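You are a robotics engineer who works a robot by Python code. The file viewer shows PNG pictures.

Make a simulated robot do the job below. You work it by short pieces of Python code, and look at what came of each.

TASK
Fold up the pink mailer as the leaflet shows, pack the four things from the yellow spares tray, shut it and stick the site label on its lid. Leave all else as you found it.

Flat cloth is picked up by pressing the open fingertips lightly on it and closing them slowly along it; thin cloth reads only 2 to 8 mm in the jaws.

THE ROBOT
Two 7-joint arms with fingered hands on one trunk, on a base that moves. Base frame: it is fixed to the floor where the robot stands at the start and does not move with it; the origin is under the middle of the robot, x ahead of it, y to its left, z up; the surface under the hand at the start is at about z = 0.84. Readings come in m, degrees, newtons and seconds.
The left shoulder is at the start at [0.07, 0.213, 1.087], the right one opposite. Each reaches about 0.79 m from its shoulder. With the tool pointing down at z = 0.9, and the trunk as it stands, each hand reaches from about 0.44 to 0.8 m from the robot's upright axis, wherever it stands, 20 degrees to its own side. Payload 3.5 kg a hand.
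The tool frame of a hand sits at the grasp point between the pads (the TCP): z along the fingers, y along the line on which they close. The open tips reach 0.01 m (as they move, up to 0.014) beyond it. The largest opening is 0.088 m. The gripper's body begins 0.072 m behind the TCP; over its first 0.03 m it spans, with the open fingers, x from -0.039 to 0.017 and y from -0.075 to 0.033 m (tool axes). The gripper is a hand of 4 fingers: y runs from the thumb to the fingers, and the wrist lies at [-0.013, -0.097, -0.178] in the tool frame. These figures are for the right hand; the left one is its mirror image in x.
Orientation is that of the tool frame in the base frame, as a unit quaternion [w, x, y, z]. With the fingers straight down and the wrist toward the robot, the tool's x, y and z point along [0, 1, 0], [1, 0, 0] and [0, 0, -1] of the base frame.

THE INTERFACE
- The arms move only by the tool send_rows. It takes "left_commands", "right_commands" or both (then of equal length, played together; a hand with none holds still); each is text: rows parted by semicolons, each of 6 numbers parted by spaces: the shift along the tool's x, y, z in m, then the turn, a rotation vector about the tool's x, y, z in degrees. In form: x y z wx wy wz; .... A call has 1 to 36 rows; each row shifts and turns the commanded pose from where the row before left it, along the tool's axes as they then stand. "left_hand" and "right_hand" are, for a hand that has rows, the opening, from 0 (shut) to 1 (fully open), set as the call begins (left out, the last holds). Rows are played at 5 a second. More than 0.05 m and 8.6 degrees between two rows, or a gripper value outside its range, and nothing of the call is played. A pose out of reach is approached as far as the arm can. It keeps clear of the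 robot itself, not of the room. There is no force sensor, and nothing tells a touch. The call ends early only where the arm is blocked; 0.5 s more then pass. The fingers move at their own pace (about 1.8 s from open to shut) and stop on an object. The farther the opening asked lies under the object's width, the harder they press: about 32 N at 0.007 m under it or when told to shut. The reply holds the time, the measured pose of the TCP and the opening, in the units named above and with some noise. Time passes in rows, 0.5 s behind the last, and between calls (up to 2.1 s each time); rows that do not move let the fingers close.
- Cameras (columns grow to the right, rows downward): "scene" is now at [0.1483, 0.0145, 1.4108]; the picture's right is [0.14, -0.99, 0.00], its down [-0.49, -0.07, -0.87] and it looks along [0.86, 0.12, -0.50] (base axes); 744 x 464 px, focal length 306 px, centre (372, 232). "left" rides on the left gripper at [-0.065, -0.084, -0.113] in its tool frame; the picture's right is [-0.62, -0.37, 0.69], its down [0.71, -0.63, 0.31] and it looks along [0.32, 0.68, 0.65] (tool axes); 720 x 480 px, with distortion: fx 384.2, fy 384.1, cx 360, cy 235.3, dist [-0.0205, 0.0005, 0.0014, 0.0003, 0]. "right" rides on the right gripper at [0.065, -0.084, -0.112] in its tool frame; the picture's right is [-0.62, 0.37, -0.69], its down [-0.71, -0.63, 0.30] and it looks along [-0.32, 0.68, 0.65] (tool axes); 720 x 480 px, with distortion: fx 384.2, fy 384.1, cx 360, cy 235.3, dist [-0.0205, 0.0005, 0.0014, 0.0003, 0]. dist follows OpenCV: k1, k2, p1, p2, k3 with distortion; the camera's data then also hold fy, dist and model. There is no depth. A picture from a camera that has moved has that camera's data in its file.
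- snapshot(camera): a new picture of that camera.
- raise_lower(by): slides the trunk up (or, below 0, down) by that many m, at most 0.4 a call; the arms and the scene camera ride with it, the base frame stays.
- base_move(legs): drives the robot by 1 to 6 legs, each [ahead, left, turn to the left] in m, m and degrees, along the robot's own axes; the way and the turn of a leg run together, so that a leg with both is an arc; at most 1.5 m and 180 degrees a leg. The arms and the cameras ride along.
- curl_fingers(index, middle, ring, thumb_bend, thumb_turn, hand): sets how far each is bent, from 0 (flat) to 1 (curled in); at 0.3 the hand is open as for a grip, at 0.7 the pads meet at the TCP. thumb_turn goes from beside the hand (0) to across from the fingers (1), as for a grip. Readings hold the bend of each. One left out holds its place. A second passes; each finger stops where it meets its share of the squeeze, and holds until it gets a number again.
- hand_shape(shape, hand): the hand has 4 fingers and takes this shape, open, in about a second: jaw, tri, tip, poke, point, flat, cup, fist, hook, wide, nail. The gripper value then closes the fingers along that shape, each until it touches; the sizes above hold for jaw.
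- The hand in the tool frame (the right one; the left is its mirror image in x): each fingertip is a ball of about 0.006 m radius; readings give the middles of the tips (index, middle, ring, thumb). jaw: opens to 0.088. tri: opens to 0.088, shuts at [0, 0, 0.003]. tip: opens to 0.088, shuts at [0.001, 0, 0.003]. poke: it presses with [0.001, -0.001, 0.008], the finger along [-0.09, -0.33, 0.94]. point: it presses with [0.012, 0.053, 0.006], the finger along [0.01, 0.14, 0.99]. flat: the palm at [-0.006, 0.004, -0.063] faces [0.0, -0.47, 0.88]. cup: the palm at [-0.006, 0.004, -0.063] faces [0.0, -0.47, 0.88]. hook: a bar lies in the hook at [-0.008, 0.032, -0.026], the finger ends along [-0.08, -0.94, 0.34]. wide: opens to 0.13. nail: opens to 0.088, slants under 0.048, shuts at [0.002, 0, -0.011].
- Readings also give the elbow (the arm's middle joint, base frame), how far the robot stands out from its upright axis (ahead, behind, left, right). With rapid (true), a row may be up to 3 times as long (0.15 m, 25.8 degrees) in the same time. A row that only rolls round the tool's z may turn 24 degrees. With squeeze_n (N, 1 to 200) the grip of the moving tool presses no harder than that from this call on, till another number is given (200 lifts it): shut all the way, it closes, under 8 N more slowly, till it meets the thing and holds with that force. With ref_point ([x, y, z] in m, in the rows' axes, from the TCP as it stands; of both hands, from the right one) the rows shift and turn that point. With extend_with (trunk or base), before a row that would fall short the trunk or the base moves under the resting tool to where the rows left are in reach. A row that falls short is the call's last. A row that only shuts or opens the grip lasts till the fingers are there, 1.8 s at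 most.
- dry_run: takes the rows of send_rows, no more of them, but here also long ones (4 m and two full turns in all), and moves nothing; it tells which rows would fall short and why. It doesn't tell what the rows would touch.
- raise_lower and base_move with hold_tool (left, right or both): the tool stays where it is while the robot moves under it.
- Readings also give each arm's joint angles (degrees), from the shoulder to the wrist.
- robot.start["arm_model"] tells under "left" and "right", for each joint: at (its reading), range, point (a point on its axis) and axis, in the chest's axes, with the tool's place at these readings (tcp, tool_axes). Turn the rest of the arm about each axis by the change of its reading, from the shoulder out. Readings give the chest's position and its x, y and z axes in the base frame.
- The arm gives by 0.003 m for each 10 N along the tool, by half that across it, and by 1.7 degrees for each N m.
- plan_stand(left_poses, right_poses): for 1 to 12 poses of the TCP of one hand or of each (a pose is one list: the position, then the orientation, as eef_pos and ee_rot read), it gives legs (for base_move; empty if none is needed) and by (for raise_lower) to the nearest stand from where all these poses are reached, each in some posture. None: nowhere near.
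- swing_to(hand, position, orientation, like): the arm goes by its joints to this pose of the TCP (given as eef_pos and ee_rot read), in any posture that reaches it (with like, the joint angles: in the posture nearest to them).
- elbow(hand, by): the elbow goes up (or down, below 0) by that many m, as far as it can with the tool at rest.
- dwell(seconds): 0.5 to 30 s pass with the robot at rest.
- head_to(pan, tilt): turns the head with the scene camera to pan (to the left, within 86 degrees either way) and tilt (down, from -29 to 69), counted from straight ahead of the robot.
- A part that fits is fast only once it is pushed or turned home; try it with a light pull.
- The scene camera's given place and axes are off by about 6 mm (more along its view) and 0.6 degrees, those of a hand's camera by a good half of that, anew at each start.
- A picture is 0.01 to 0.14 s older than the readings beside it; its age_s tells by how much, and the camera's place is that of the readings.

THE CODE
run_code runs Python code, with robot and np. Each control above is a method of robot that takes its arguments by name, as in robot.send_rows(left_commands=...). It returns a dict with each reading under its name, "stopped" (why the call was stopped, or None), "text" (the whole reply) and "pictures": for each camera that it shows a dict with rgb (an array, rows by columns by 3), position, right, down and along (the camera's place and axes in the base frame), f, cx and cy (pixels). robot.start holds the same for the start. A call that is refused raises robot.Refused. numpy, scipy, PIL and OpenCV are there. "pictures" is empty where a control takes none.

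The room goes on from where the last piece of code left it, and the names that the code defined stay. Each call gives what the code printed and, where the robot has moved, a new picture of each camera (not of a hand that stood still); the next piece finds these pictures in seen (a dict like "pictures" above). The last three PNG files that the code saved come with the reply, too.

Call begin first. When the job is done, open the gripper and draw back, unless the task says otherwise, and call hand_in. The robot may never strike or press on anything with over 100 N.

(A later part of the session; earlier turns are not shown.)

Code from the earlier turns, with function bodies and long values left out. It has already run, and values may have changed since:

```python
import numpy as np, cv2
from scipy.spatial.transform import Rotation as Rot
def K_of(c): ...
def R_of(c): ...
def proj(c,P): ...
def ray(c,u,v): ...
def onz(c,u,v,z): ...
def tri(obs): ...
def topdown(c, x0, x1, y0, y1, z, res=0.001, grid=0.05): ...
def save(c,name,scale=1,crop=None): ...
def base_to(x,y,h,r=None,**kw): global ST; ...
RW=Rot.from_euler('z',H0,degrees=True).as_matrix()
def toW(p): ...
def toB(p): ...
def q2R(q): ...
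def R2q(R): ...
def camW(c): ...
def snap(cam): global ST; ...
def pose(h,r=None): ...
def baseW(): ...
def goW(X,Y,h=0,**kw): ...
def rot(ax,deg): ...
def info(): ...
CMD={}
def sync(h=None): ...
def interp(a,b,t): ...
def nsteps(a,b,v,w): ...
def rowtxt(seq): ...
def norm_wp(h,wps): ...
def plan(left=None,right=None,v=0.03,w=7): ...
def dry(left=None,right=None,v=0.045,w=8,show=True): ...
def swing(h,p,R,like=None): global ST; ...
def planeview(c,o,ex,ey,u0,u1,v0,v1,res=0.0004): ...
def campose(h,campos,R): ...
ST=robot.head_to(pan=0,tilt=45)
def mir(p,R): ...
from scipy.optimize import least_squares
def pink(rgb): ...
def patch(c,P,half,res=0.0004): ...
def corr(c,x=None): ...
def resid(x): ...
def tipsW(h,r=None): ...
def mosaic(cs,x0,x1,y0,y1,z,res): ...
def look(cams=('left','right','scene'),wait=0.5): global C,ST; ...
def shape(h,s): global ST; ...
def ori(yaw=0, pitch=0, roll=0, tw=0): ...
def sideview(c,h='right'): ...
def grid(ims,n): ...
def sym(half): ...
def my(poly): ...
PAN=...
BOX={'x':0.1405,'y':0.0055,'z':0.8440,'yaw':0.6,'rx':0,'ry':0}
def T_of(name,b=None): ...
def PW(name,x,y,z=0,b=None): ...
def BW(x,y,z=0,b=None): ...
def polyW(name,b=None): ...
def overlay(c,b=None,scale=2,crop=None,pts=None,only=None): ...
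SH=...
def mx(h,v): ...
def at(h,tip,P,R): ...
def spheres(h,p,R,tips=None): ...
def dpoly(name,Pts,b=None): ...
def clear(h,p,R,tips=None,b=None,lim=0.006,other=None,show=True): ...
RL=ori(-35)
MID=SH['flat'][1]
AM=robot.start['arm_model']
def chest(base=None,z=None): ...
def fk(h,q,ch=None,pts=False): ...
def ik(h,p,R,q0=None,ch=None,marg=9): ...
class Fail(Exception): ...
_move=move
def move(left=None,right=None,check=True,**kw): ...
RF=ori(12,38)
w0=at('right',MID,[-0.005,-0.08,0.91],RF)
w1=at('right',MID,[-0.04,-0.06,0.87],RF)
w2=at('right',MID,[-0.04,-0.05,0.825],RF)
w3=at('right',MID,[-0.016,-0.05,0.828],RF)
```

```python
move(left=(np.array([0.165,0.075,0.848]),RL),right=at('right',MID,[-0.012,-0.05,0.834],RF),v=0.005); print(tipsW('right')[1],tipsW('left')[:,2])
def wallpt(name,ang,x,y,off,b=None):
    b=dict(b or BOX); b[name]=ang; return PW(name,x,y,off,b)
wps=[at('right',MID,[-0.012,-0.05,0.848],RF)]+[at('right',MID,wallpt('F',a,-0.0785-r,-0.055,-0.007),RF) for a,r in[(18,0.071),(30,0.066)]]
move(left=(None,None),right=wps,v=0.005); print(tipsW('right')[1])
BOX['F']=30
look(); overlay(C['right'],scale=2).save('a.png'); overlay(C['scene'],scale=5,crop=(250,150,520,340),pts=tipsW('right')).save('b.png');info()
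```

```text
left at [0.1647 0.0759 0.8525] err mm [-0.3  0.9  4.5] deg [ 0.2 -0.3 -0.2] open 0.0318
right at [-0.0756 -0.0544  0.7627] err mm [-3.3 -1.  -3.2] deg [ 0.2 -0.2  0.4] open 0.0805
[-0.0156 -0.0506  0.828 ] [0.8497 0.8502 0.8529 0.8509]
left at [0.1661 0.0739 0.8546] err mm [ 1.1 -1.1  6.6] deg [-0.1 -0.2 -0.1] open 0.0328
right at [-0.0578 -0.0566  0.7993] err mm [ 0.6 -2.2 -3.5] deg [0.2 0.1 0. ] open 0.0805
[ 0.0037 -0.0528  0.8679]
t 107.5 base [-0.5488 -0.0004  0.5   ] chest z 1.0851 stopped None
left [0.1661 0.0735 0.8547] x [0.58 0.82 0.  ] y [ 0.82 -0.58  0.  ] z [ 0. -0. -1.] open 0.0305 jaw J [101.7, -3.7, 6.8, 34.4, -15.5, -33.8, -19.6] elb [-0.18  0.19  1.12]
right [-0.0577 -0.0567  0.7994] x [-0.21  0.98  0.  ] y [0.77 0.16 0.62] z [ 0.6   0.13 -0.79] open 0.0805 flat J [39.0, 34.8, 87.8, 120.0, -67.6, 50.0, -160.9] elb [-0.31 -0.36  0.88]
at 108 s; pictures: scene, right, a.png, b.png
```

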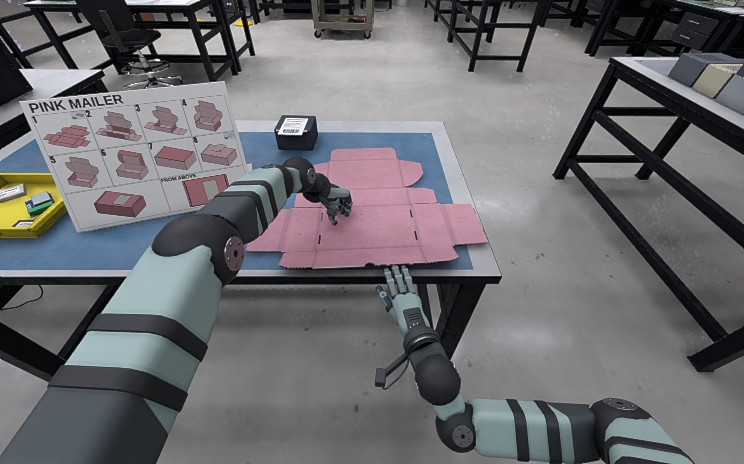

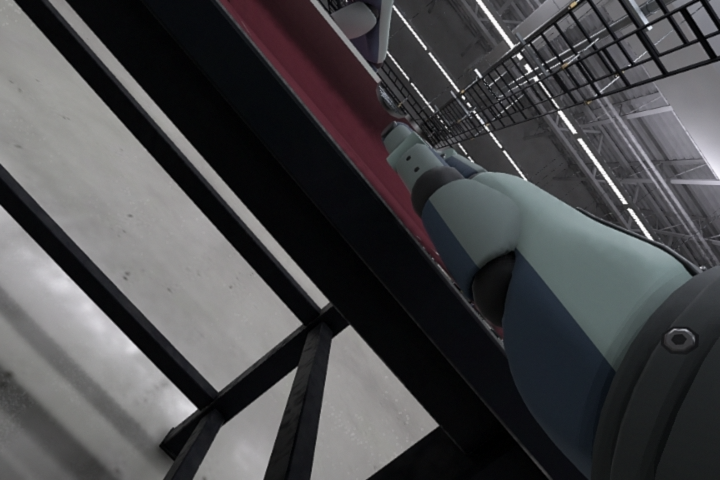

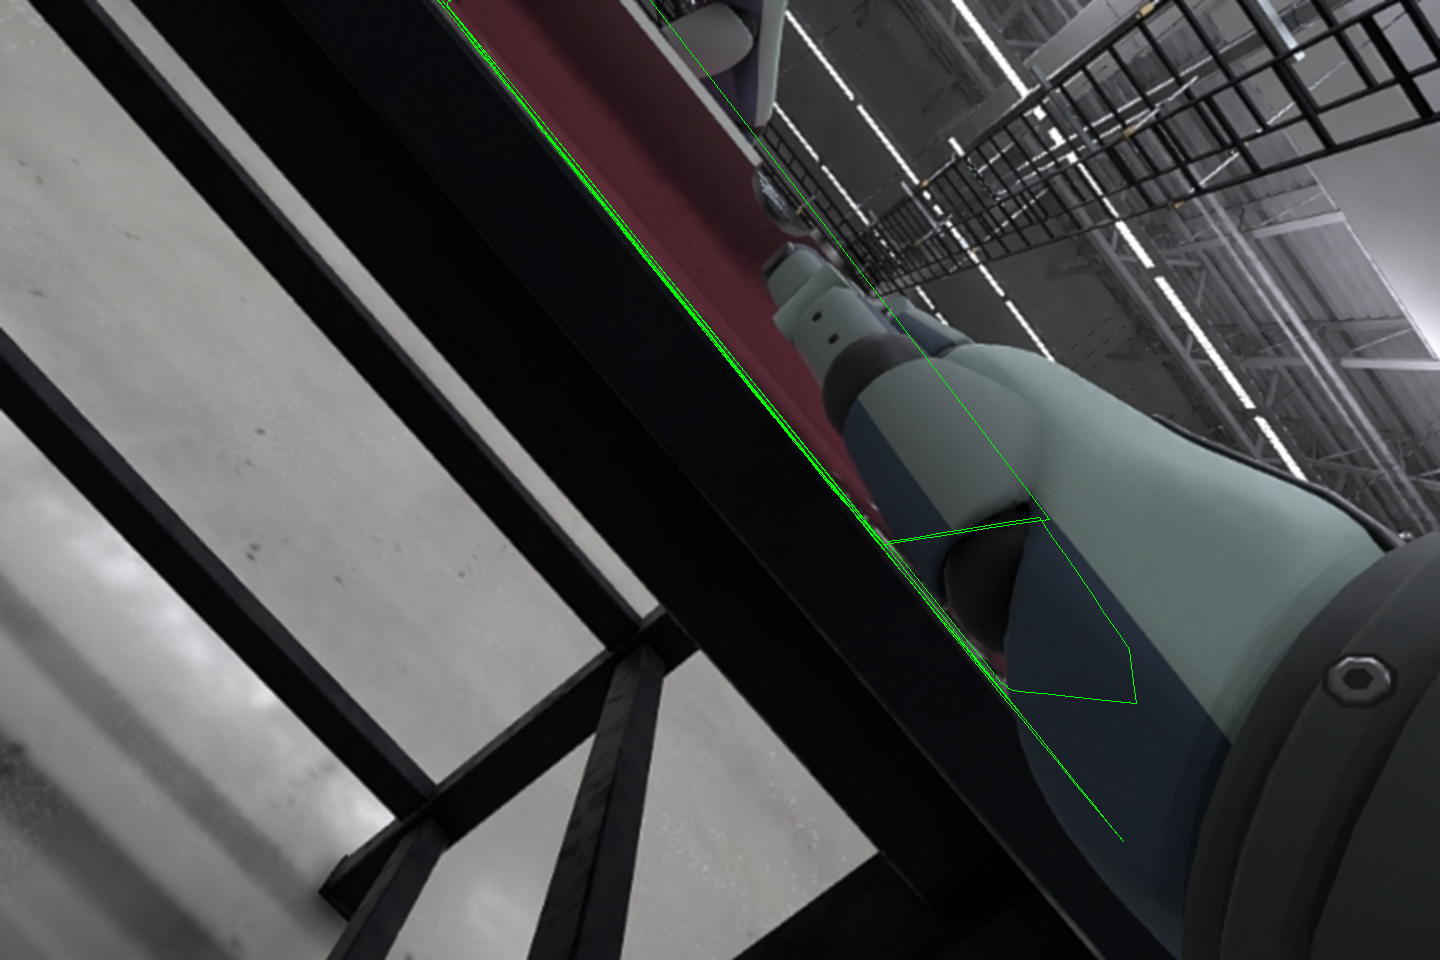

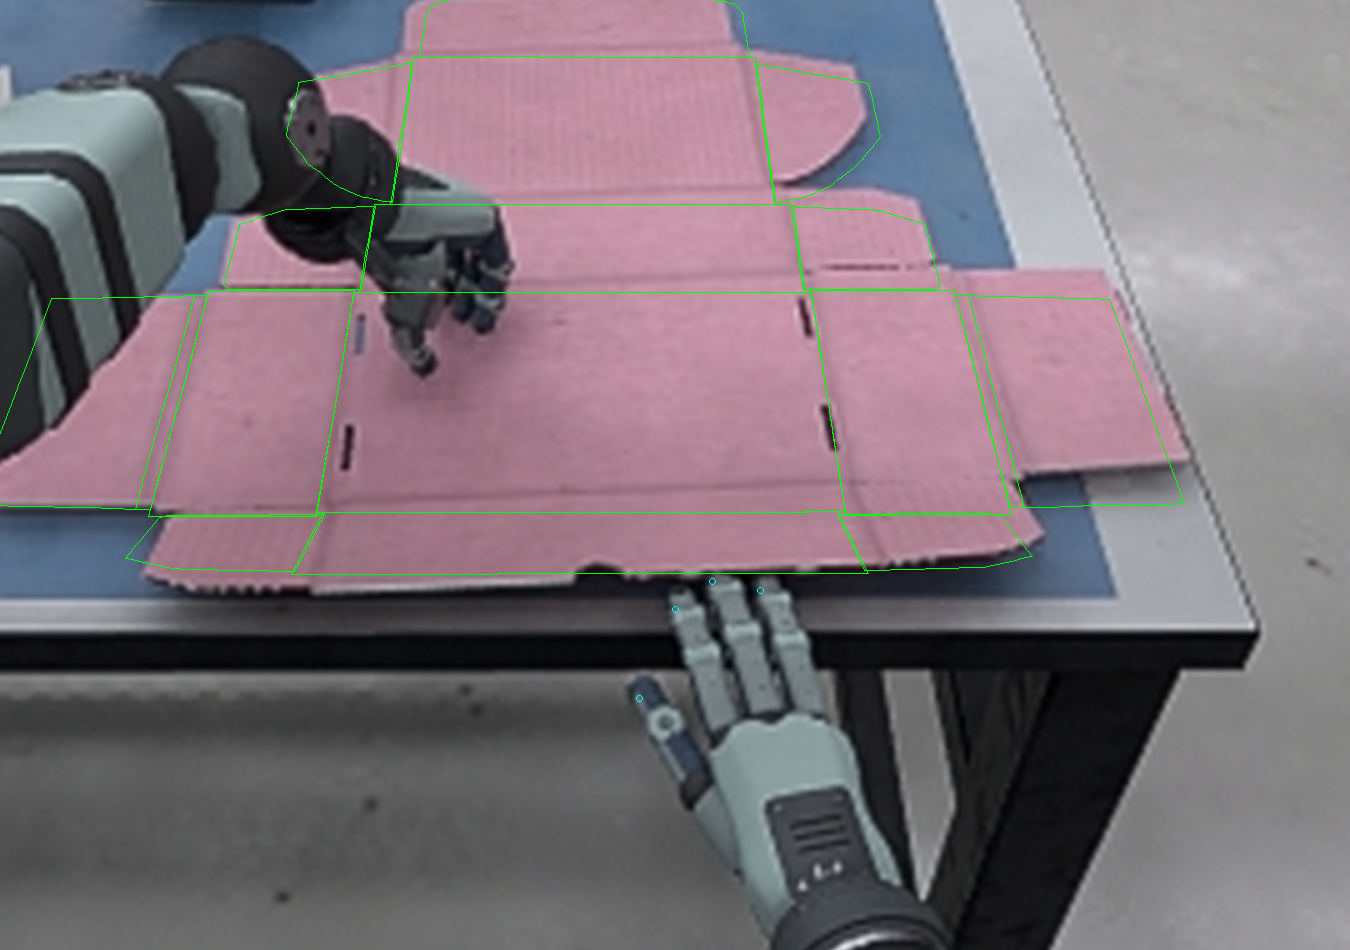

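```python
move(right=at('right',MID,[-0.002,-0.052,0.852],RF),v=0.006)
print(pose('left')[0])
move(left=(CMD['left'][0]+[0,0,0.02],None),v=0.01); 
ST=robot.dwell(seconds=0.5); print(pose('left')[0]-CMD['left'][0]); 
look(); BOX['F']=12; overlay(C['scene'],scale=5,crop=(250,140,520,340),pts=tipsW('right')).save('b.png');info()
```

```text
right at [-0.0619 -0.0573  0.7816] err mm [ 0.5 -1.9 -2.3] deg [0.1 0.2 0.2] open 0.0805
[0.1657 0.0743 0.8539]
left at [0.165  0.0777 0.8672] err mm [-0.   2.7 -0.8] deg [-0.1  0.1 -0.1] open 0.0319
[ 0.0002  0.0026 -0.0009]
t 111.4 base [-0.5488 -0.0003  0.5   ] chest z 1.0855 stopped None
left [0.1652 0.0776 0.8673] x [ 0.58  0.82 -0.  ] y [ 0.82 -0.58 -0.  ] z [-0. -0. -1.] open 0.0303 jaw J [103.8, -3.3, 6.7, 36.0, -15.8, -34.6, -19.3] elb [-0.18  0.19  1.13]
right [-0.0618 -0.0568  0.7813] x [-0.21  0.98  0.  ] y [0.77 0.17 0.62] z [ 0.6   0.13 -0.79] open 0.0805 flat J [37.8, 34.5, 86.0, 117.7, -68.0, 47.1, -159.4] elb [-0.32 -0.36  0.88]
at 112 s; pictures: scene, right, left, b.png
```

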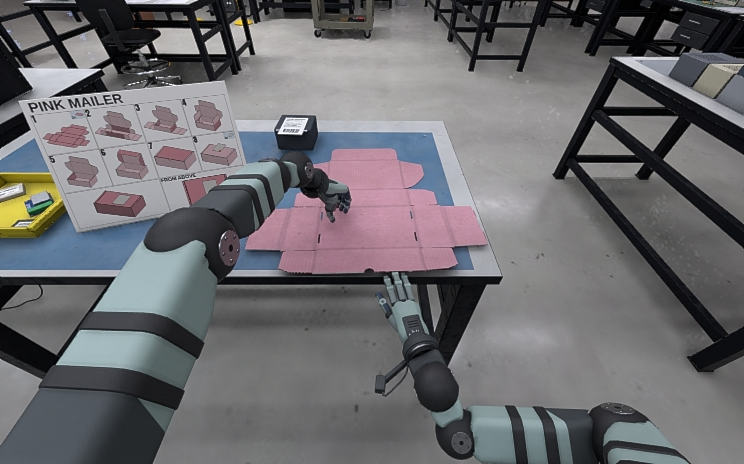

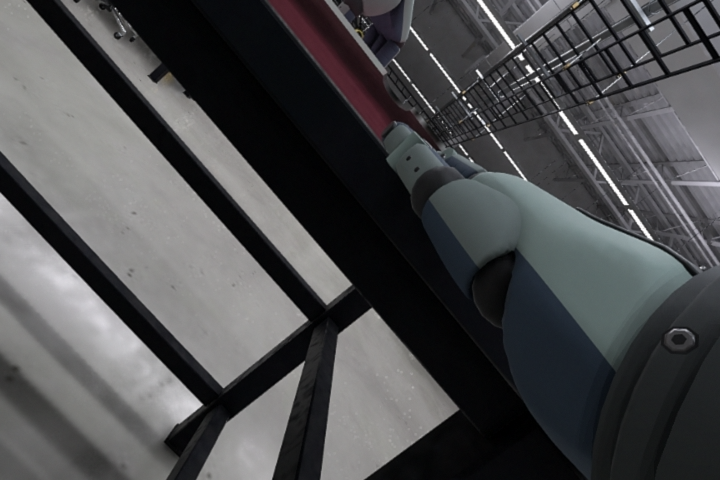

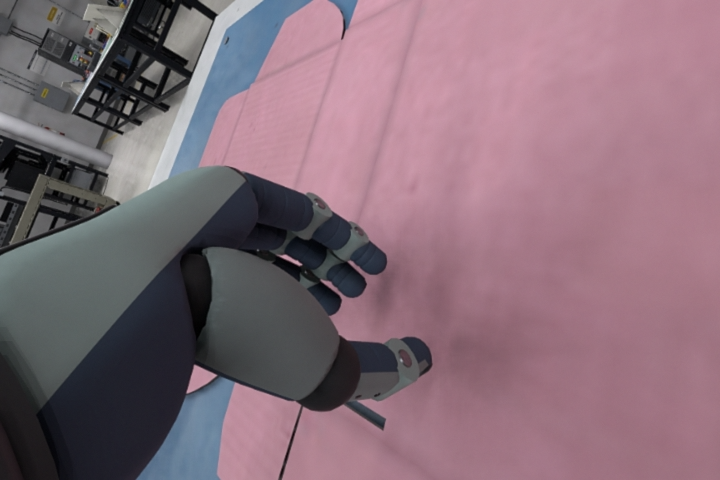

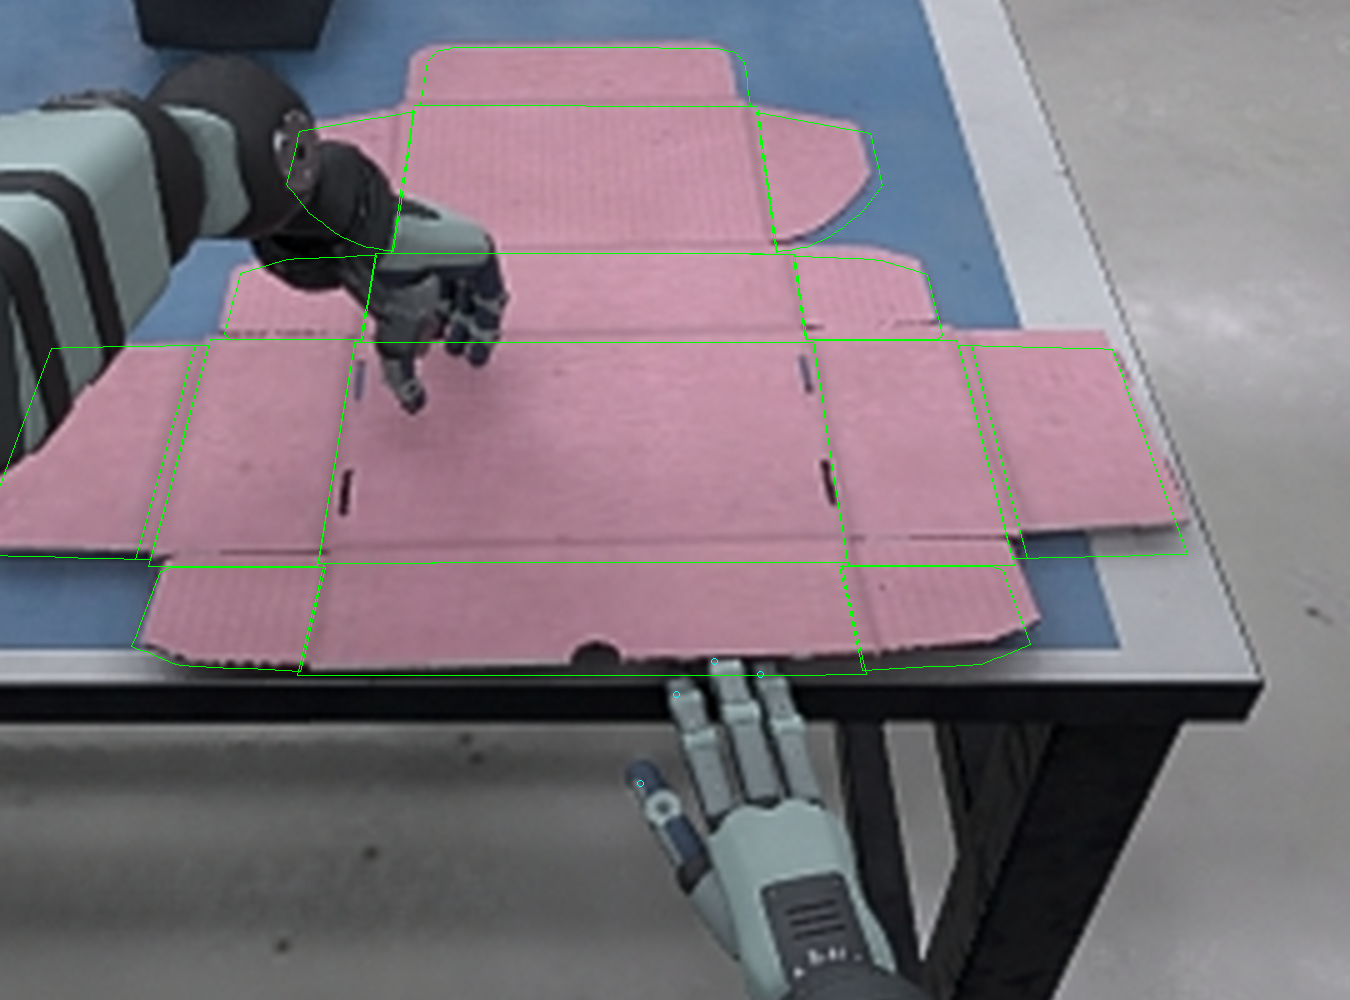

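```python
from scipy.ndimage import map_coordinates, gaussian_filter
def edge_list():
    E=[]
    for n,(par,hp,ax,poly) in PAN.items():
        if n in('sL','sR'): continue
        P=np.array(poly); Q=np.vstack([P[1:],P[:1]])
        for a,b in zip(P,Q):
            L=np.linalg.norm(b-a)
            if L<0.012: continue
            for t in np.arange(0.004,L-0.003,0.007): E.append((n,a+(b-a)*t/L,(b-a)/L))
    for sx in(-1,1):
        for sy in(-1,1):
            for t in(0.030,0.041,0.052):
                for y in(0.1147,0.119): E.append(('base',np.array([sx*t,sy*y]),np.array([1.,0])))
    return E
EL=edge_list(); ELn=np.array([e[0] for e in EL]); ELp=np.array([[*e[1],0] for e in EL]); ELt=np.array([[*e[2],0] for e in EL])
def edgesW(b):
    P=np.zeros((len(EL),3));Tn=P.copy()
    for n in PAN:
        m=ELn==n
        if m.any(): p,R=T_of(n,b); P[m]=p+ELp[m]@R.T; Tn[m]=ELt[m]@R.T
    return P,Tn
from matplotlib.path import Path as MPath
```

```text
Traceback (most recent call last):
  File "code27", line 23, in <module>
    from matplotlib.path import Path as MPath
ModuleNotFoundError: No module named 'matplotlib'
at 112 s; pictures: none, as the robot has not moved
```

```python
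def inpoly(poly,q):
    P=np.array(poly); ins=np.zeros(len(q),bool)
    for (x1,y1),(x2,y2) in zip(P,np.roll(P,-1,0)):
        if y1!=y2: ins^=((y1>q[:,1])!=(y2>q[:,1]))&(q[:,0]<(x2-x1)*(q[:,1]-y1)/(y2-y1)+x1)
    return ins
def visible(c,P,b,occ=None):
    vis=np.ones(len(P),bool); o=c['position']; D=P-o; L=np.linalg.norm(D,axis=1)
    for n in PAN:
        p,R=T_of(n,b); oo=(o-p)@R; dd=D@R
        with np.errstate(all='ignore'): t=-oo[2]/dd[:,2]
        hit=(t>0)&(t*L<L-0.005); q=oo+dd*np.nan_to_num(t)[:,None]
        vis&=~(hit&inpoly(PAN[n][3],q))
    for _,s,r in (occ or []):
        if np.linalg.norm(s-o)<0.035: continue
        t=((s-o)@D.T)/L**2; d=np.linalg.norm(o+D*t[:,None]-s,axis=1); vis&=~((t>0)&(t<1)&(d<r+0.002))
    return vis
def occluders():
    S=[]
    for h in('left','right'):
        S+=spheres(h,*pose(h)); _,_,J=fk(h,ST[h+'_joint angles'],pts=True)
        for a,e,r in((J[3],J[4],0.052),(J[4],J[6],0.04),(J[1],J[3],0.06)):
            S+=[('arm',a+(e-a)*t,r) for t in np.linspace(0,1,8)]
    return S
def fit(free,cs=None,b=None,rad=(8,5,3,2),show=True,only=None,prior=1.0):
    b=dict(b or BOX); cs=cs or list(C.values()); occ=occluders()
    sc=np.array([0.001 if k in'xyz' else 0.5 for k in free]); x=np.array([b[k] for k in free]); x0=x.copy()
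    feats=[]
    for c in cs:
        a=gaussian_filter(c['rgb'].astype(np.float32),(0.7,0.7,0)); feats.append((pink(a),np.log(a.mean(-1)+10)))
    for rd in rad:
        P,Tn=edgesW(b); M=[]
        for c,(pk,lum) in zip(cs,feats):
            u=proj(c,P); t=proj(c,P+Tn*0.001)-u; tl=np.linalg.norm(t,axis=1); t/=tl[:,None]+1e-9; nr=np.stack([-t[:,1],t[:,0]],1)
            h,w=pk.shape; ok=visible(c,P,b,c.get('occ',occ))&(u[:,0]>3)&(u[:,1]>3)&(u[:,0]<w-4)&(u[:,1]<h-4)&(tl>0.15)
            if only: ok&=np.isin(ELn,only)
            idx=np.where(ok)[0]; k=rd*(1 if c['name']=='scene' else 2.2); s=np.arange(-k-1.5,k+1.51,0.5)
            if len(idx)==0: continue
            U=u[idx,None]+nr[idx,None]*s[None,:,None]
            A=map_coordinates(pk,[U[...,1],U[...,0]],order=1,mode='nearest'); Lm=map_coordinates(lum,[U[...,1],U[...,0]],order=1,mode='nearest')
            g=(np.abs(A[:,4:]-A[:,:-4])+0.35*np.abs(Lm[:,4:]-Lm[:,:-4]))*(np.maximum(A[:,4:],A[:,:-4])>0.12); ss=s[2:-2]
            j=(g*(1-0.4*np.abs(ss)/(k+1))).argmax(1); gm=g[np.arange(len(idx)),j]; good=gm>0.05
            M.append((c,idx[good],u[idx[good]]+nr[idx[good]]*ss[j[good]][:,None],nr[idx[good]],np.minimum(gm[good]/0.15,1)))
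        def f(z):
            bb=dict(b); bb.update(zip(free,z*sc)); P,_=edgesW(bb)
            return np.concatenate([((proj(c,P[i])-ut)*n).sum(1)*w for c,i,ut,n,w in M]+[(z-x0/sc)*0.03*prior])
        s=least_squares(f,x/sc,loss='cauchy',f_scale=max(0.7,rd/4),max_nfev=12); x=s.x*sc; b.update(zip(free,[float(v) for v in x]))
    if show: print('fit',{k:round(b[k],4 if k in'xyz' else 1) for k in free},'n',[len(m[1]) for m in M],'med %.2f'%np.median(np.abs(s.fun)))
    return b
def view(sc=5,crop=None,b=None,hands=True):
    b=b or BOX; c=C['scene']
    if crop is None:
        u=proj(c,np.vstack([polyW(n,b) for n in PAN])); crop=(max(0,u[:,0].min()-25),max(0,u[:,1].min()-25),min(744,u[:,0].max()+25),min(464,u[:,1].max()+25))
    sc=int(min(sc,1400/(crop[2]-crop[0]),1100/(crop[3]-crop[1])))
    overlay(c,b,sc,crop).save('s.png')
    if hands:
        ims=[overlay(C[k],b,1) for k in('left','right') if k in C]
        if ims: grid(ims,2).save('h.png')
move(left=(np.array([0.14,0.0,0.872]),RL),v=0.02)
move(left=(np.array([0.14,0.0,0.848]),RL),v=0.005)
look(); BOX.update(F=13,yaw=2); BOX=fit(['x','y','yaw','F','rx','ry']); view(); info()
```

```text
left at [ 0.1395 -0.0016  0.8709] err mm [-0.5 -1.6 -1.1] deg [ 0.  -0.  -0.1] open 0.0303
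left at [0.1393 0.0014 0.853 ] err mm [-0.7  1.4  5. ] deg [ 0.1 -0.2 -0. ] open 0.0309
fit {'x': 0.1456, 'y': 0.0042, 'yaw': 1.9, 'F': 13.4, 'rx': -0.0, 'ry': -0.1} n [129, 12, 310] med 0.41
t 114.9 base [-0.5488 -0.0003  0.5   ] chest z 1.0849 stopped None
left [0.1394 0.0013 0.853 ] x [0.58 0.82 0.  ] y [ 0.82 -0.58  0.  ] z [ 0.  0. -1.] open 0.0306 jaw J [106.8, -11.8, 7.4, 44.2, -11.3, -27.0, -14.8] elb [-0.19  0.15  1.14]
right [-0.0614 -0.0572  0.7806] x [-0.21  0.98  0.  ] y [0.77 0.17 0.61] z [ 0.6   0.13 -0.79] open 0.0805 flat J [37.8, 34.6, 86.1, 117.5, -67.6, 47.3, -158.9] elb [-0.32 -0.36  0.88]
at 115 s; pictures: scene, left, s.png, h.png
```

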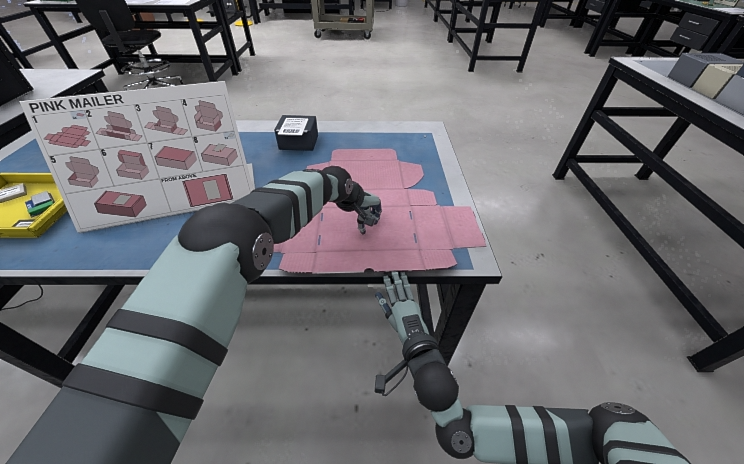

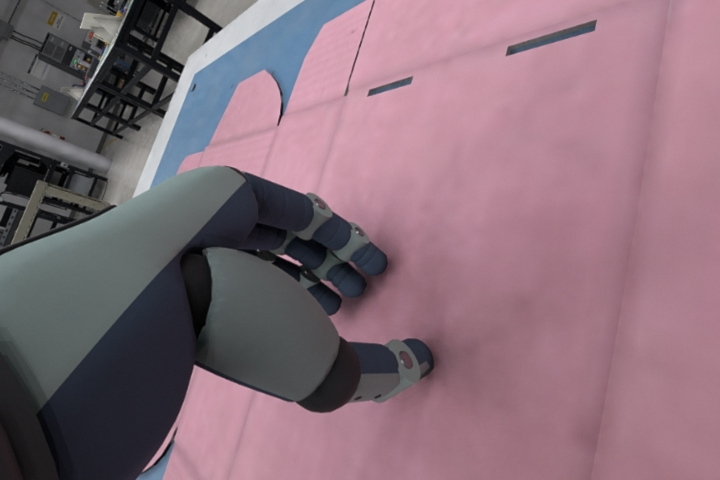

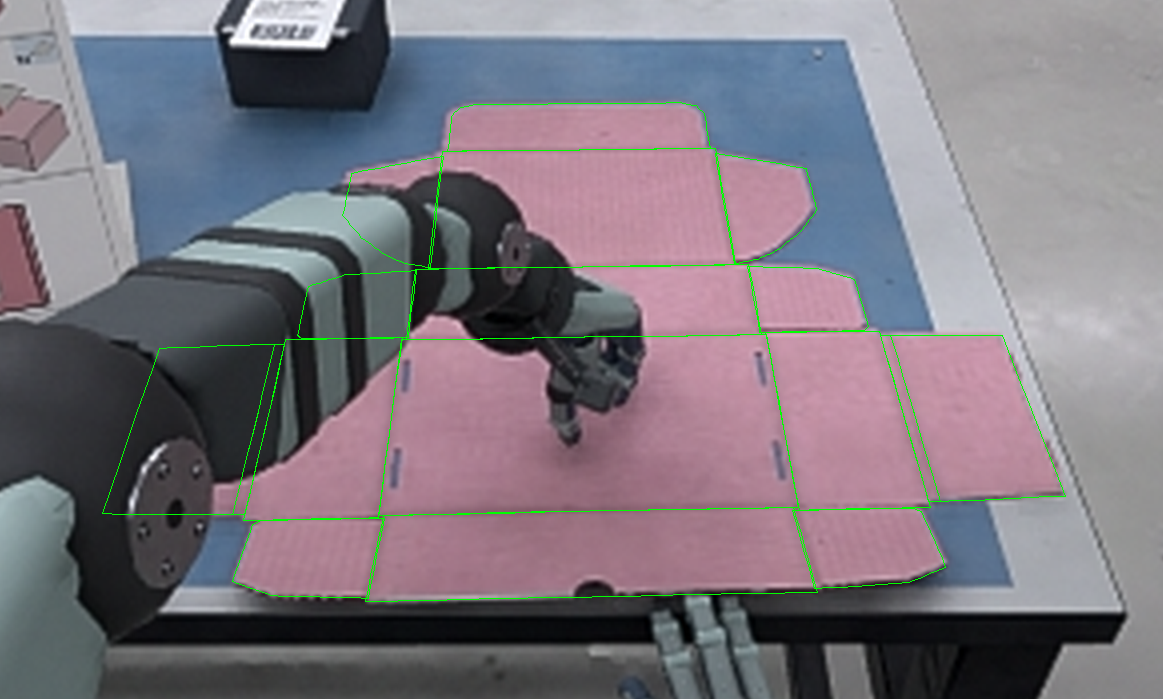

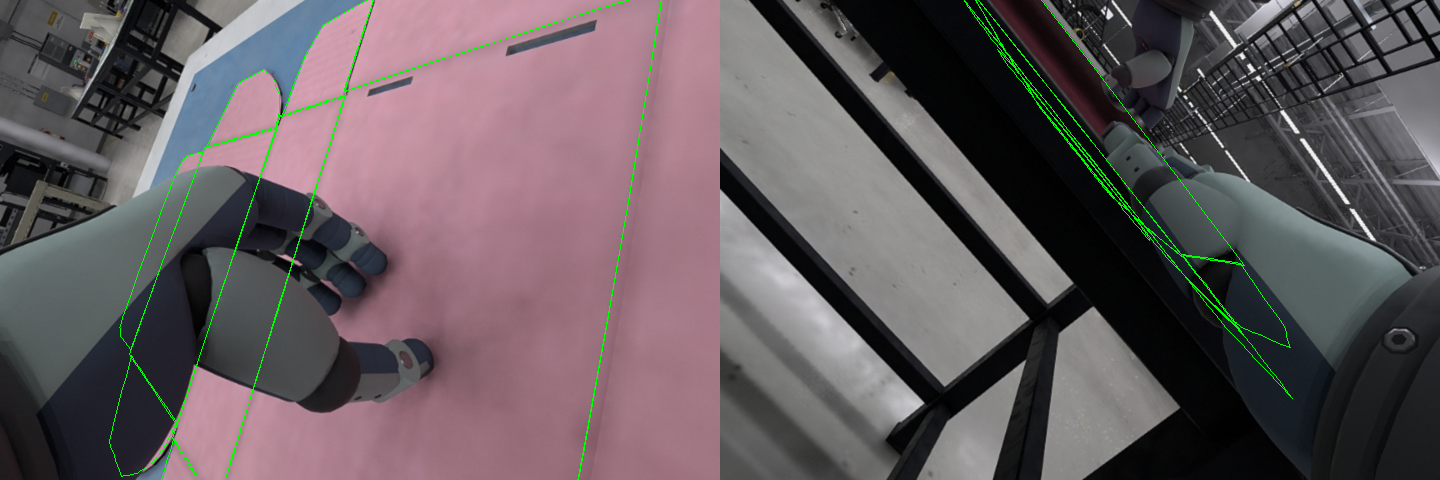

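```python
for a in(90,100,110,120): clear('left',*pose('left'),b={**BOX,'F':a},lim=0.012)
wps=[at('right',MID,wallpt('F',a,-0.0785-r,y,-0.008),RF) for a,r,y in[(18,0.068,-0.05),(25,0.066,-0.035),(35,0.064,-0.025),(45,0.064,-0.02),(55,0.064,-0.02)]]
move(left=(None,None),right=wps,v=0.006); print(tipsW('right')[1])
look(); BOX['F']=55; BOX=fit(['x','y','yaw','F','rx','ry']); view(); info()
```

```text
left {'f0/base': np.float64(-0.5), 'f1/base': np.float64(-0.3), 'f2/base': np.float64(2.3), 'thumb/base': np.float64(-1.2), 'f0/table': np.float64(1.3), 'f1/table': np.float64(1.5), 'f2/table': np.float64(4.1), 'thumb/table': np.float64(0.5)}
left {'f0/base': np.float64(-0.5), 'f1/base': np.float64(-0.3), 'f2/base': np.float64(2.3), 'thumb/base': np.float64(-1.2), 'f0/table': np.float64(1.3), 'f1/table': np.float64(1.5), 'f2/table': np.float64(4.1), 'thumb/table': np.float64(0.5)}
left {'f0/base': np.float64(-0.5), 'f1/base': np.float64(-0.3), 'f2/base': np.float64(2.3), 'thumb/base': np.float64(-1.2), 'thumb/F': np.float64(6.1), 'f0/table': np.float64(1.3), 'f1/table': np.float64(1.5), 'f2/table': np.float64(4.1), 'thumb/table': np.float64(0.5)}
left {'f0/base': np.float64(-0.5), 'f1/base': np.float64(-0.3), 'f2/base': np.float64(2.3), 'thumb/base': np.float64(-1.2), 'thumb/F': np.float64(-6.7), 'f0/table': np.float64(1.3), 'f1/table': np.float64(1.5), 'f2/table': np.float64(4.1), 'thumb/table': np.float64(0.5)}
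left at [0.1404 0.0001 0.8535] err mm [0.4 0.1 5.5] deg [ 0.1 -0.2 -0. ] open 0.0315
right at [-0.0365 -0.0242  0.8206] err mm [-0.6 -1.  -3. ] deg [ 0.1  0.2 -0. ] open 0.0805
[ 0.0242 -0.0187  0.8865]
fit {'x': 0.1441, 'y': 0.0054, 'yaw': 1.8, 'F': 57.3, 'rx': -0.4, 'ry': -0.1} n [134, 84, 368] med 0.28
t 118.9 base [-0.5488 -0.0003  0.5   ] chest z 1.0853 stopped None
left [0.1404 0.0001 0.8535] x [0.57 0.82 0.  ] y [ 0.82 -0.57  0.  ] z [ 0.  0. -1.] open 0.0315 jaw J [106.6, -11.9, 7.3, 43.8, -11.2, -27.2, -14.9] elb [-0.19  0.15  1.14]
right [-0.0358 -0.0232  0.8199] x [-0.21  0.98 -0.  ] y [0.77 0.17 0.61] z [ 0.6   0.13 -0.79] open 0.0805 flat J [42.7, 27.9, 90.3, 115.9, -66.1, 55.5, -162.2] elb [-0.29 -0.32  0.89]
at 119 s; pictures: scene, right, s.png, h.png
```

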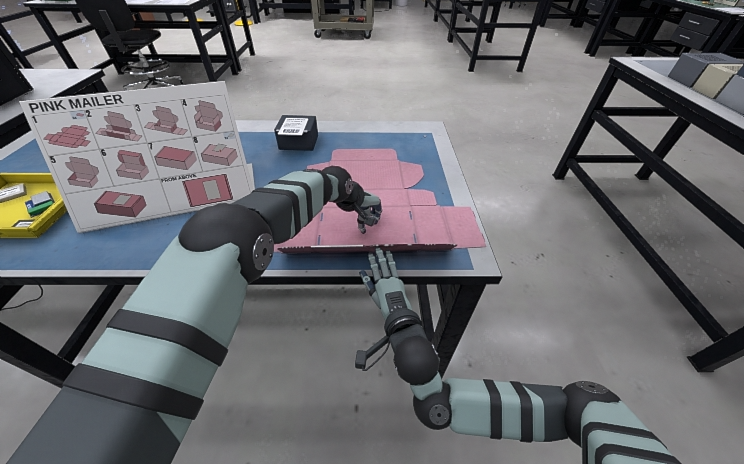

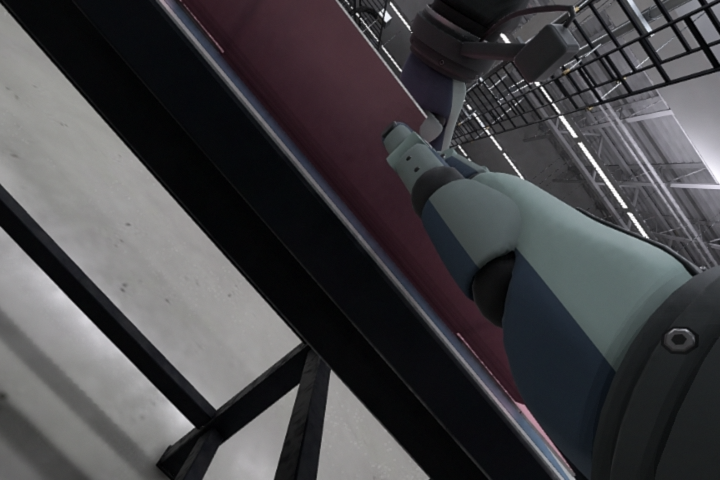

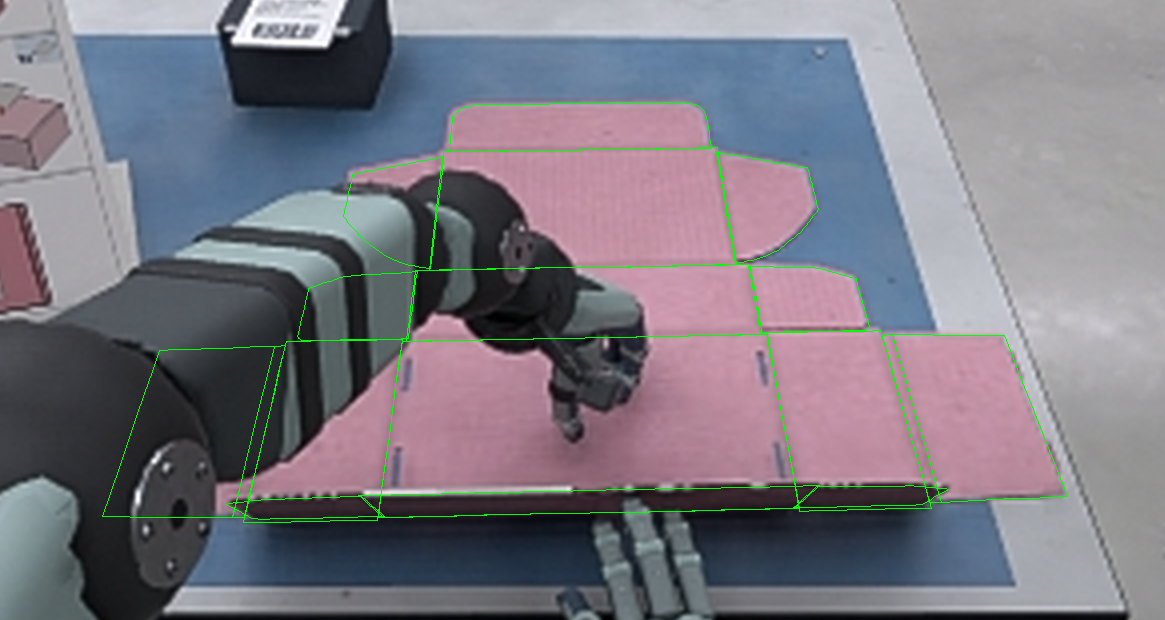

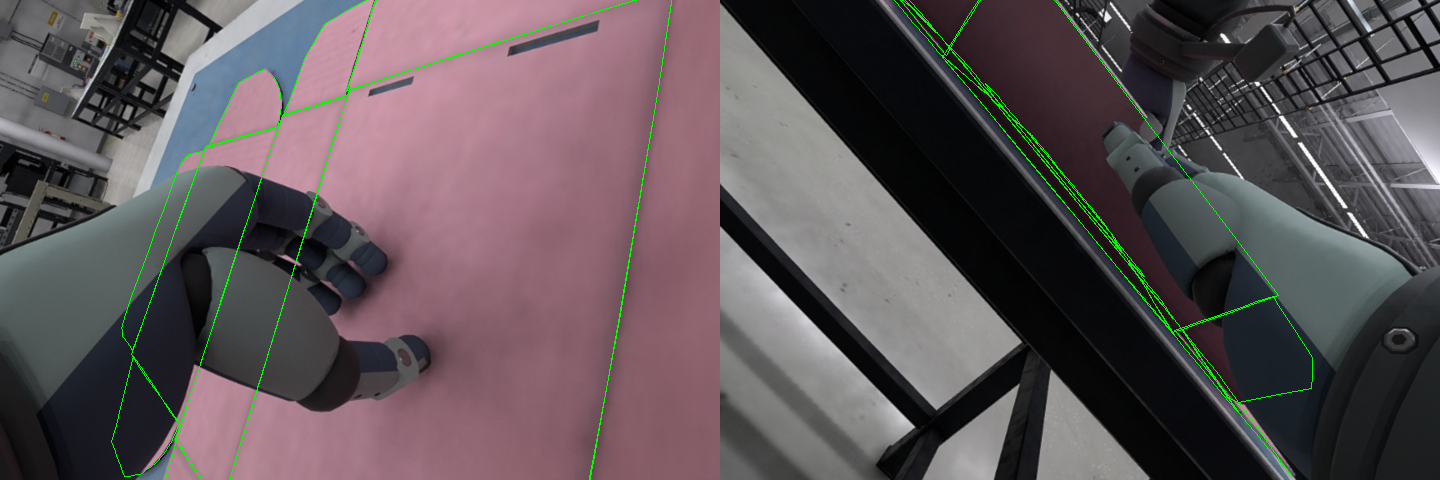

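```python
wps=[at('right',MID,wallpt('F',a,-0.0785-0.061,-0.02,-0.009),RF) for a in(65,75,85,95,103)]
clear('right',*wps[-1],b={**BOX,'F':103},other=spheres('left',*pose('left')))
move(left=(None,None),right=wps,v=0.006,hold=2)
look(); BOX['F']=103; BOX=fit(['x','y','yaw','F'])
move(left=(None,None),right=[at('right',MID,wallpt('F',a,-0.0785-0.061,-0.02,-0.009),RF) for a in(85,65,50)],v=0.008)
look(); 
for a in(60,70,80,90): b=fit(['F'],b={**BOX,'F':a},only=['F','eFL','eFR'])
view(hands=False); save(C['scene'],'a.png',5,(250,170,520,300))
```

```text
right {'f1/F': np.float64(4.1), 'f2/F': np.float64(5.7)}
left at [ 0.1401 -0.0002  0.8538] err mm [ 0.1 -0.2  5.8] deg [ 0.1 -0.2 -0.1] open 0.0323
right at [ 0.0112 -0.022   0.8341] err mm [ 0.5 -2.  -3.3] deg [ 0.1 -0.3  0.1] open 0.0805
fit {'x': 0.1428, 'y': 0.0055, 'yaw': 1.9, 'F': 100.2} n [145, 109, 327] med 0.49
left at [0.1409 0.0008 0.8537] err mm [0.9 0.8 5.7] deg [-0.2 -0.2 -0. ] open 0.0313
right at [-0.0408 -0.0241  0.8153] err mm [ 0.6 -2.3 -1.5] deg [-0.   0.  -0.1] open 0.0805
fit {'F': 66.7} n [1, 44, 127] med 0.50
fit {'F': 66.8} n [1, 44, 128] med 0.50
fit {'F': 66.8} n [1, 44, 128] med 0.50
fit {'F': 89.5} n [3, 45, 68] med 0.50
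at 125 s; pictures: scene, right, s.png, a.png
```

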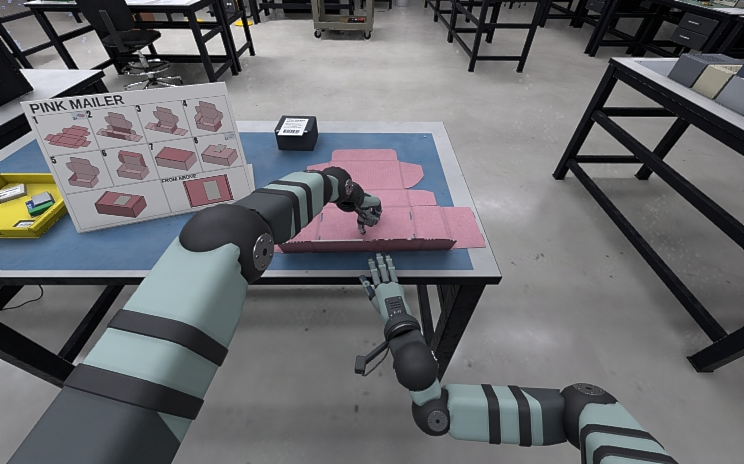

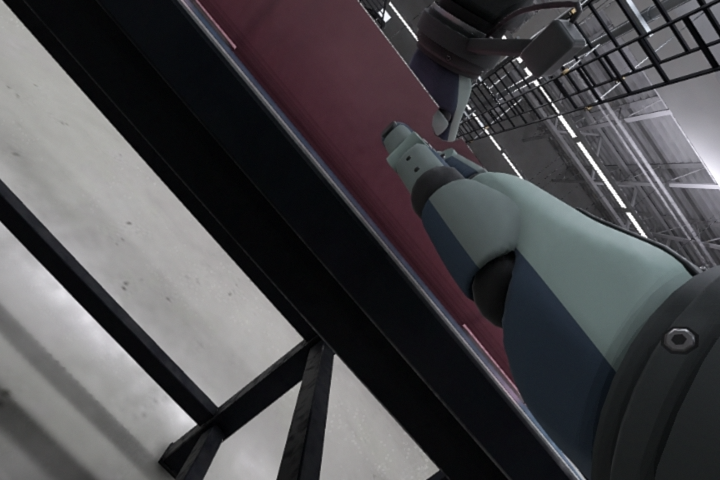

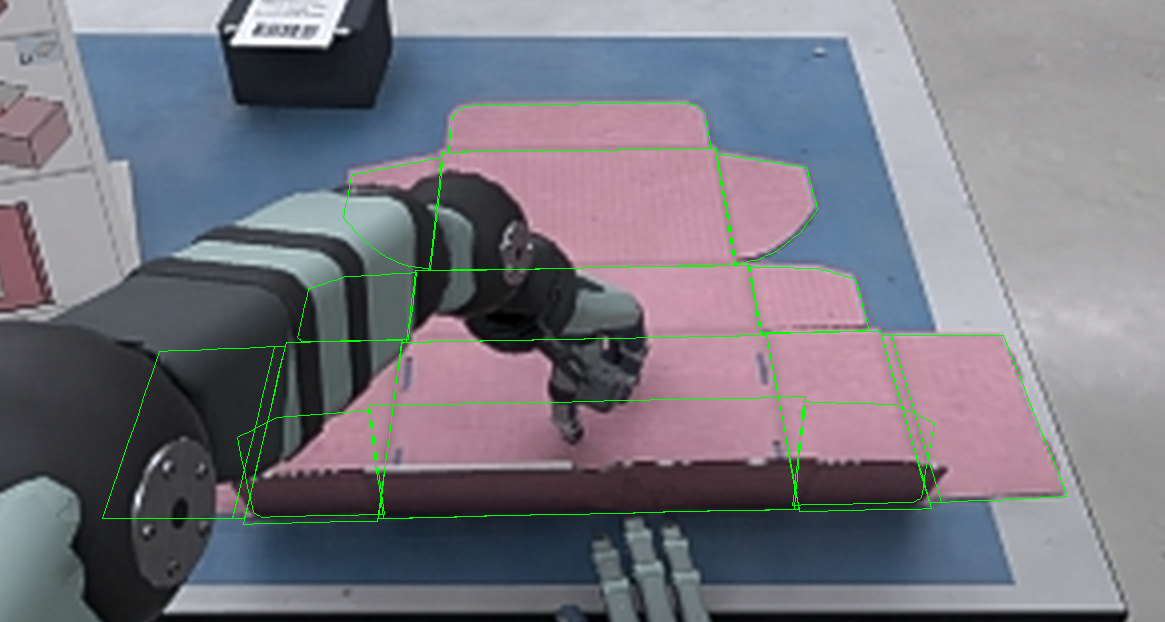

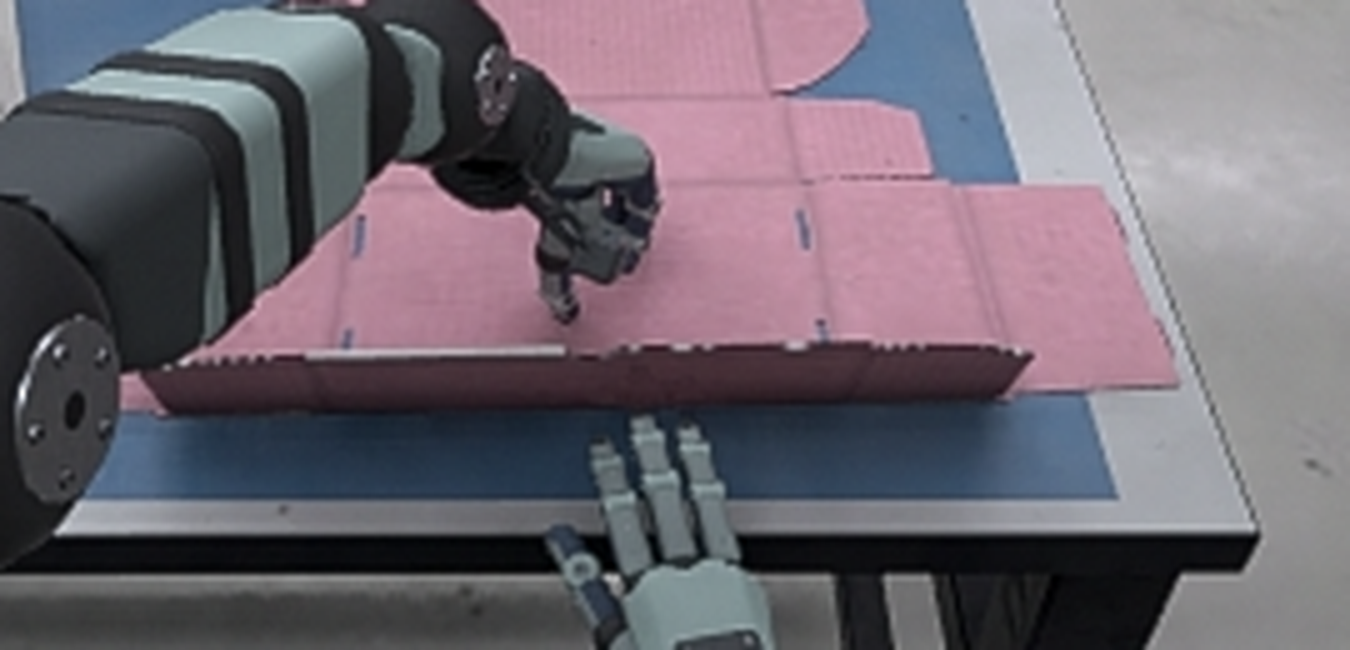

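```python
BOX['F']=66.8
move(left=(np.array([0.14,0.0,0.875]),RL),right=(CMD['right'][0]+[-0.035,0,0],None),v=0.015)
goW(-0.51,0.0); sync()
move(left=(np.array([0.185,0.0,0.87]),RL),v=0.015)
move(left=(np.array([0.185,0.0,0.849]),RL),v=0.006)
look(); BOX=fit(['x','y','yaw','F'])
for a in(120,130,140): clear('left',*pose('left'),b={**BOX,'F':a},lim=0.012)
wps=[at('right',MID,wallpt('F',a,-0.0785-0.061,-0.02,-0.009),RF) for a in(62,75,85,95,105,115,122,129)]
clear('right',*wps[-1],b={**BOX,'F':127},other=spheres('left',*pose('left')),lim=0.012)
dry(right=wps)
```

```text
Traceback (most recent call last):
  File "code31", line 2, in <module>
    move(left=(np.array([0.14,0.0,0.875]),RL),right=(CMD['right'][0]+[-0.035,0,0],None),v=0.015)
    ~~~~^^^^^^^^^^^^^^^^^^^^^^^^^^^^^^^^^^^^^^^^^^^^^^^^^^^^^^^^^^^^^^^^^^^^^^^^^^^^^^^^^^^^^^^^
  File "code23", line 27, in move
    if 'every row is in reach' not in r['text']: raise Fail(r['text'][:500])
                                                 ^^^^^^^^^^^^^^^^^^^^^^^^^^^
Fail: right hand would fall short: row 1 (row 1: joint 5, 7 at its end (1 is at the shoulder); short by 0.005 m and 0.0 degrees; another posture of the arm reaches the last pose; with extend_with the robot looks for a place from which the rows are in reach)
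left fingertips at the last pose, as now bent (base frame): [[0.683, 0.398, 0.87], [0.695, 0.389, 0.87], [0.704, 0.379, 0.873], [0.717, 0.428, 0.871]]
right fingertips at the last pose, as now bent (base frame): [[0.72, 0.58, 0.88], [0.702, 0.568,
at 125 s; pictures: scene
```

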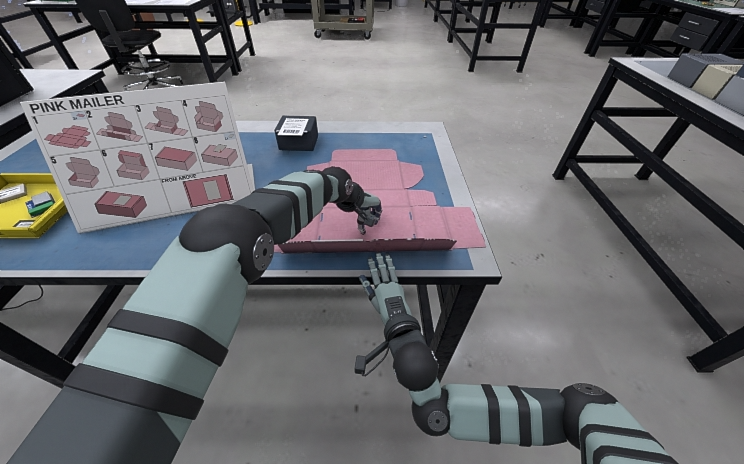

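```python
RL=ori(-35,4)
move(left=[(np.array([0.14,0.0,0.872]),None),(np.array([0.183,0.01,0.87]),RL)],v=0.015)
move(left=(np.array([0.183,0.01,0.849]),RL),v=0.006)
look(); BOX=fit(['x','y','yaw','F'])
for a in(120,130,140): clear('left',*pose('left'),b={**BOX,'F':a},lim=0.012)
wps=[at('right',MID,wallpt('F',a,-0.0785-0.061,-0.02,-0.009),RF) for a in(62,75,85,95,105,115,122,129)]
clear('right',*wps[-1],b={**BOX,'F':127},other=spheres('left',*pose('left')),lim=0.012)
dry(right=wps); info()
```

```text
left at [0.1837 0.0106 0.8695] err mm [ 0.7  0.6 -0.5] deg [-0.4 -0.1 -0.3] open 0.0307
Traceback (most recent call last):
  File "code32", line 3, in <module>
    move(left=(np.array([0.183,0.01,0.849]),RL),v=0.006)
    ~~~~^^^^^^^^^^^^^^^^^^^^^^^^^^^^^^^^^^^^^^^^^^^^^^^^
  File "code23", line 27, in move
    if 'every row is in reach' not in r['text']: raise Fail(r['text'][:500])
                                                 ^^^^^^^^^^^^^^^^^^^^^^^^^^^
Fail: left hand would fall short: row 1 (row 1: the arm is stretched; short by 0.021 m and 0.0 degrees; the last pose is in reach with the trunk moved by -0.05 m; with extend_with the robot looks for a place from which the rows are in reach)
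left fingertips at the last pose, as now bent (base frame): [[0.687, 0.354, 0.845], [0.699, 0.345, 0.846], [0.708, 0.335, 0.849], [0.721, 0.383, 0.843]]
at 127 s; pictures: scene, left
```

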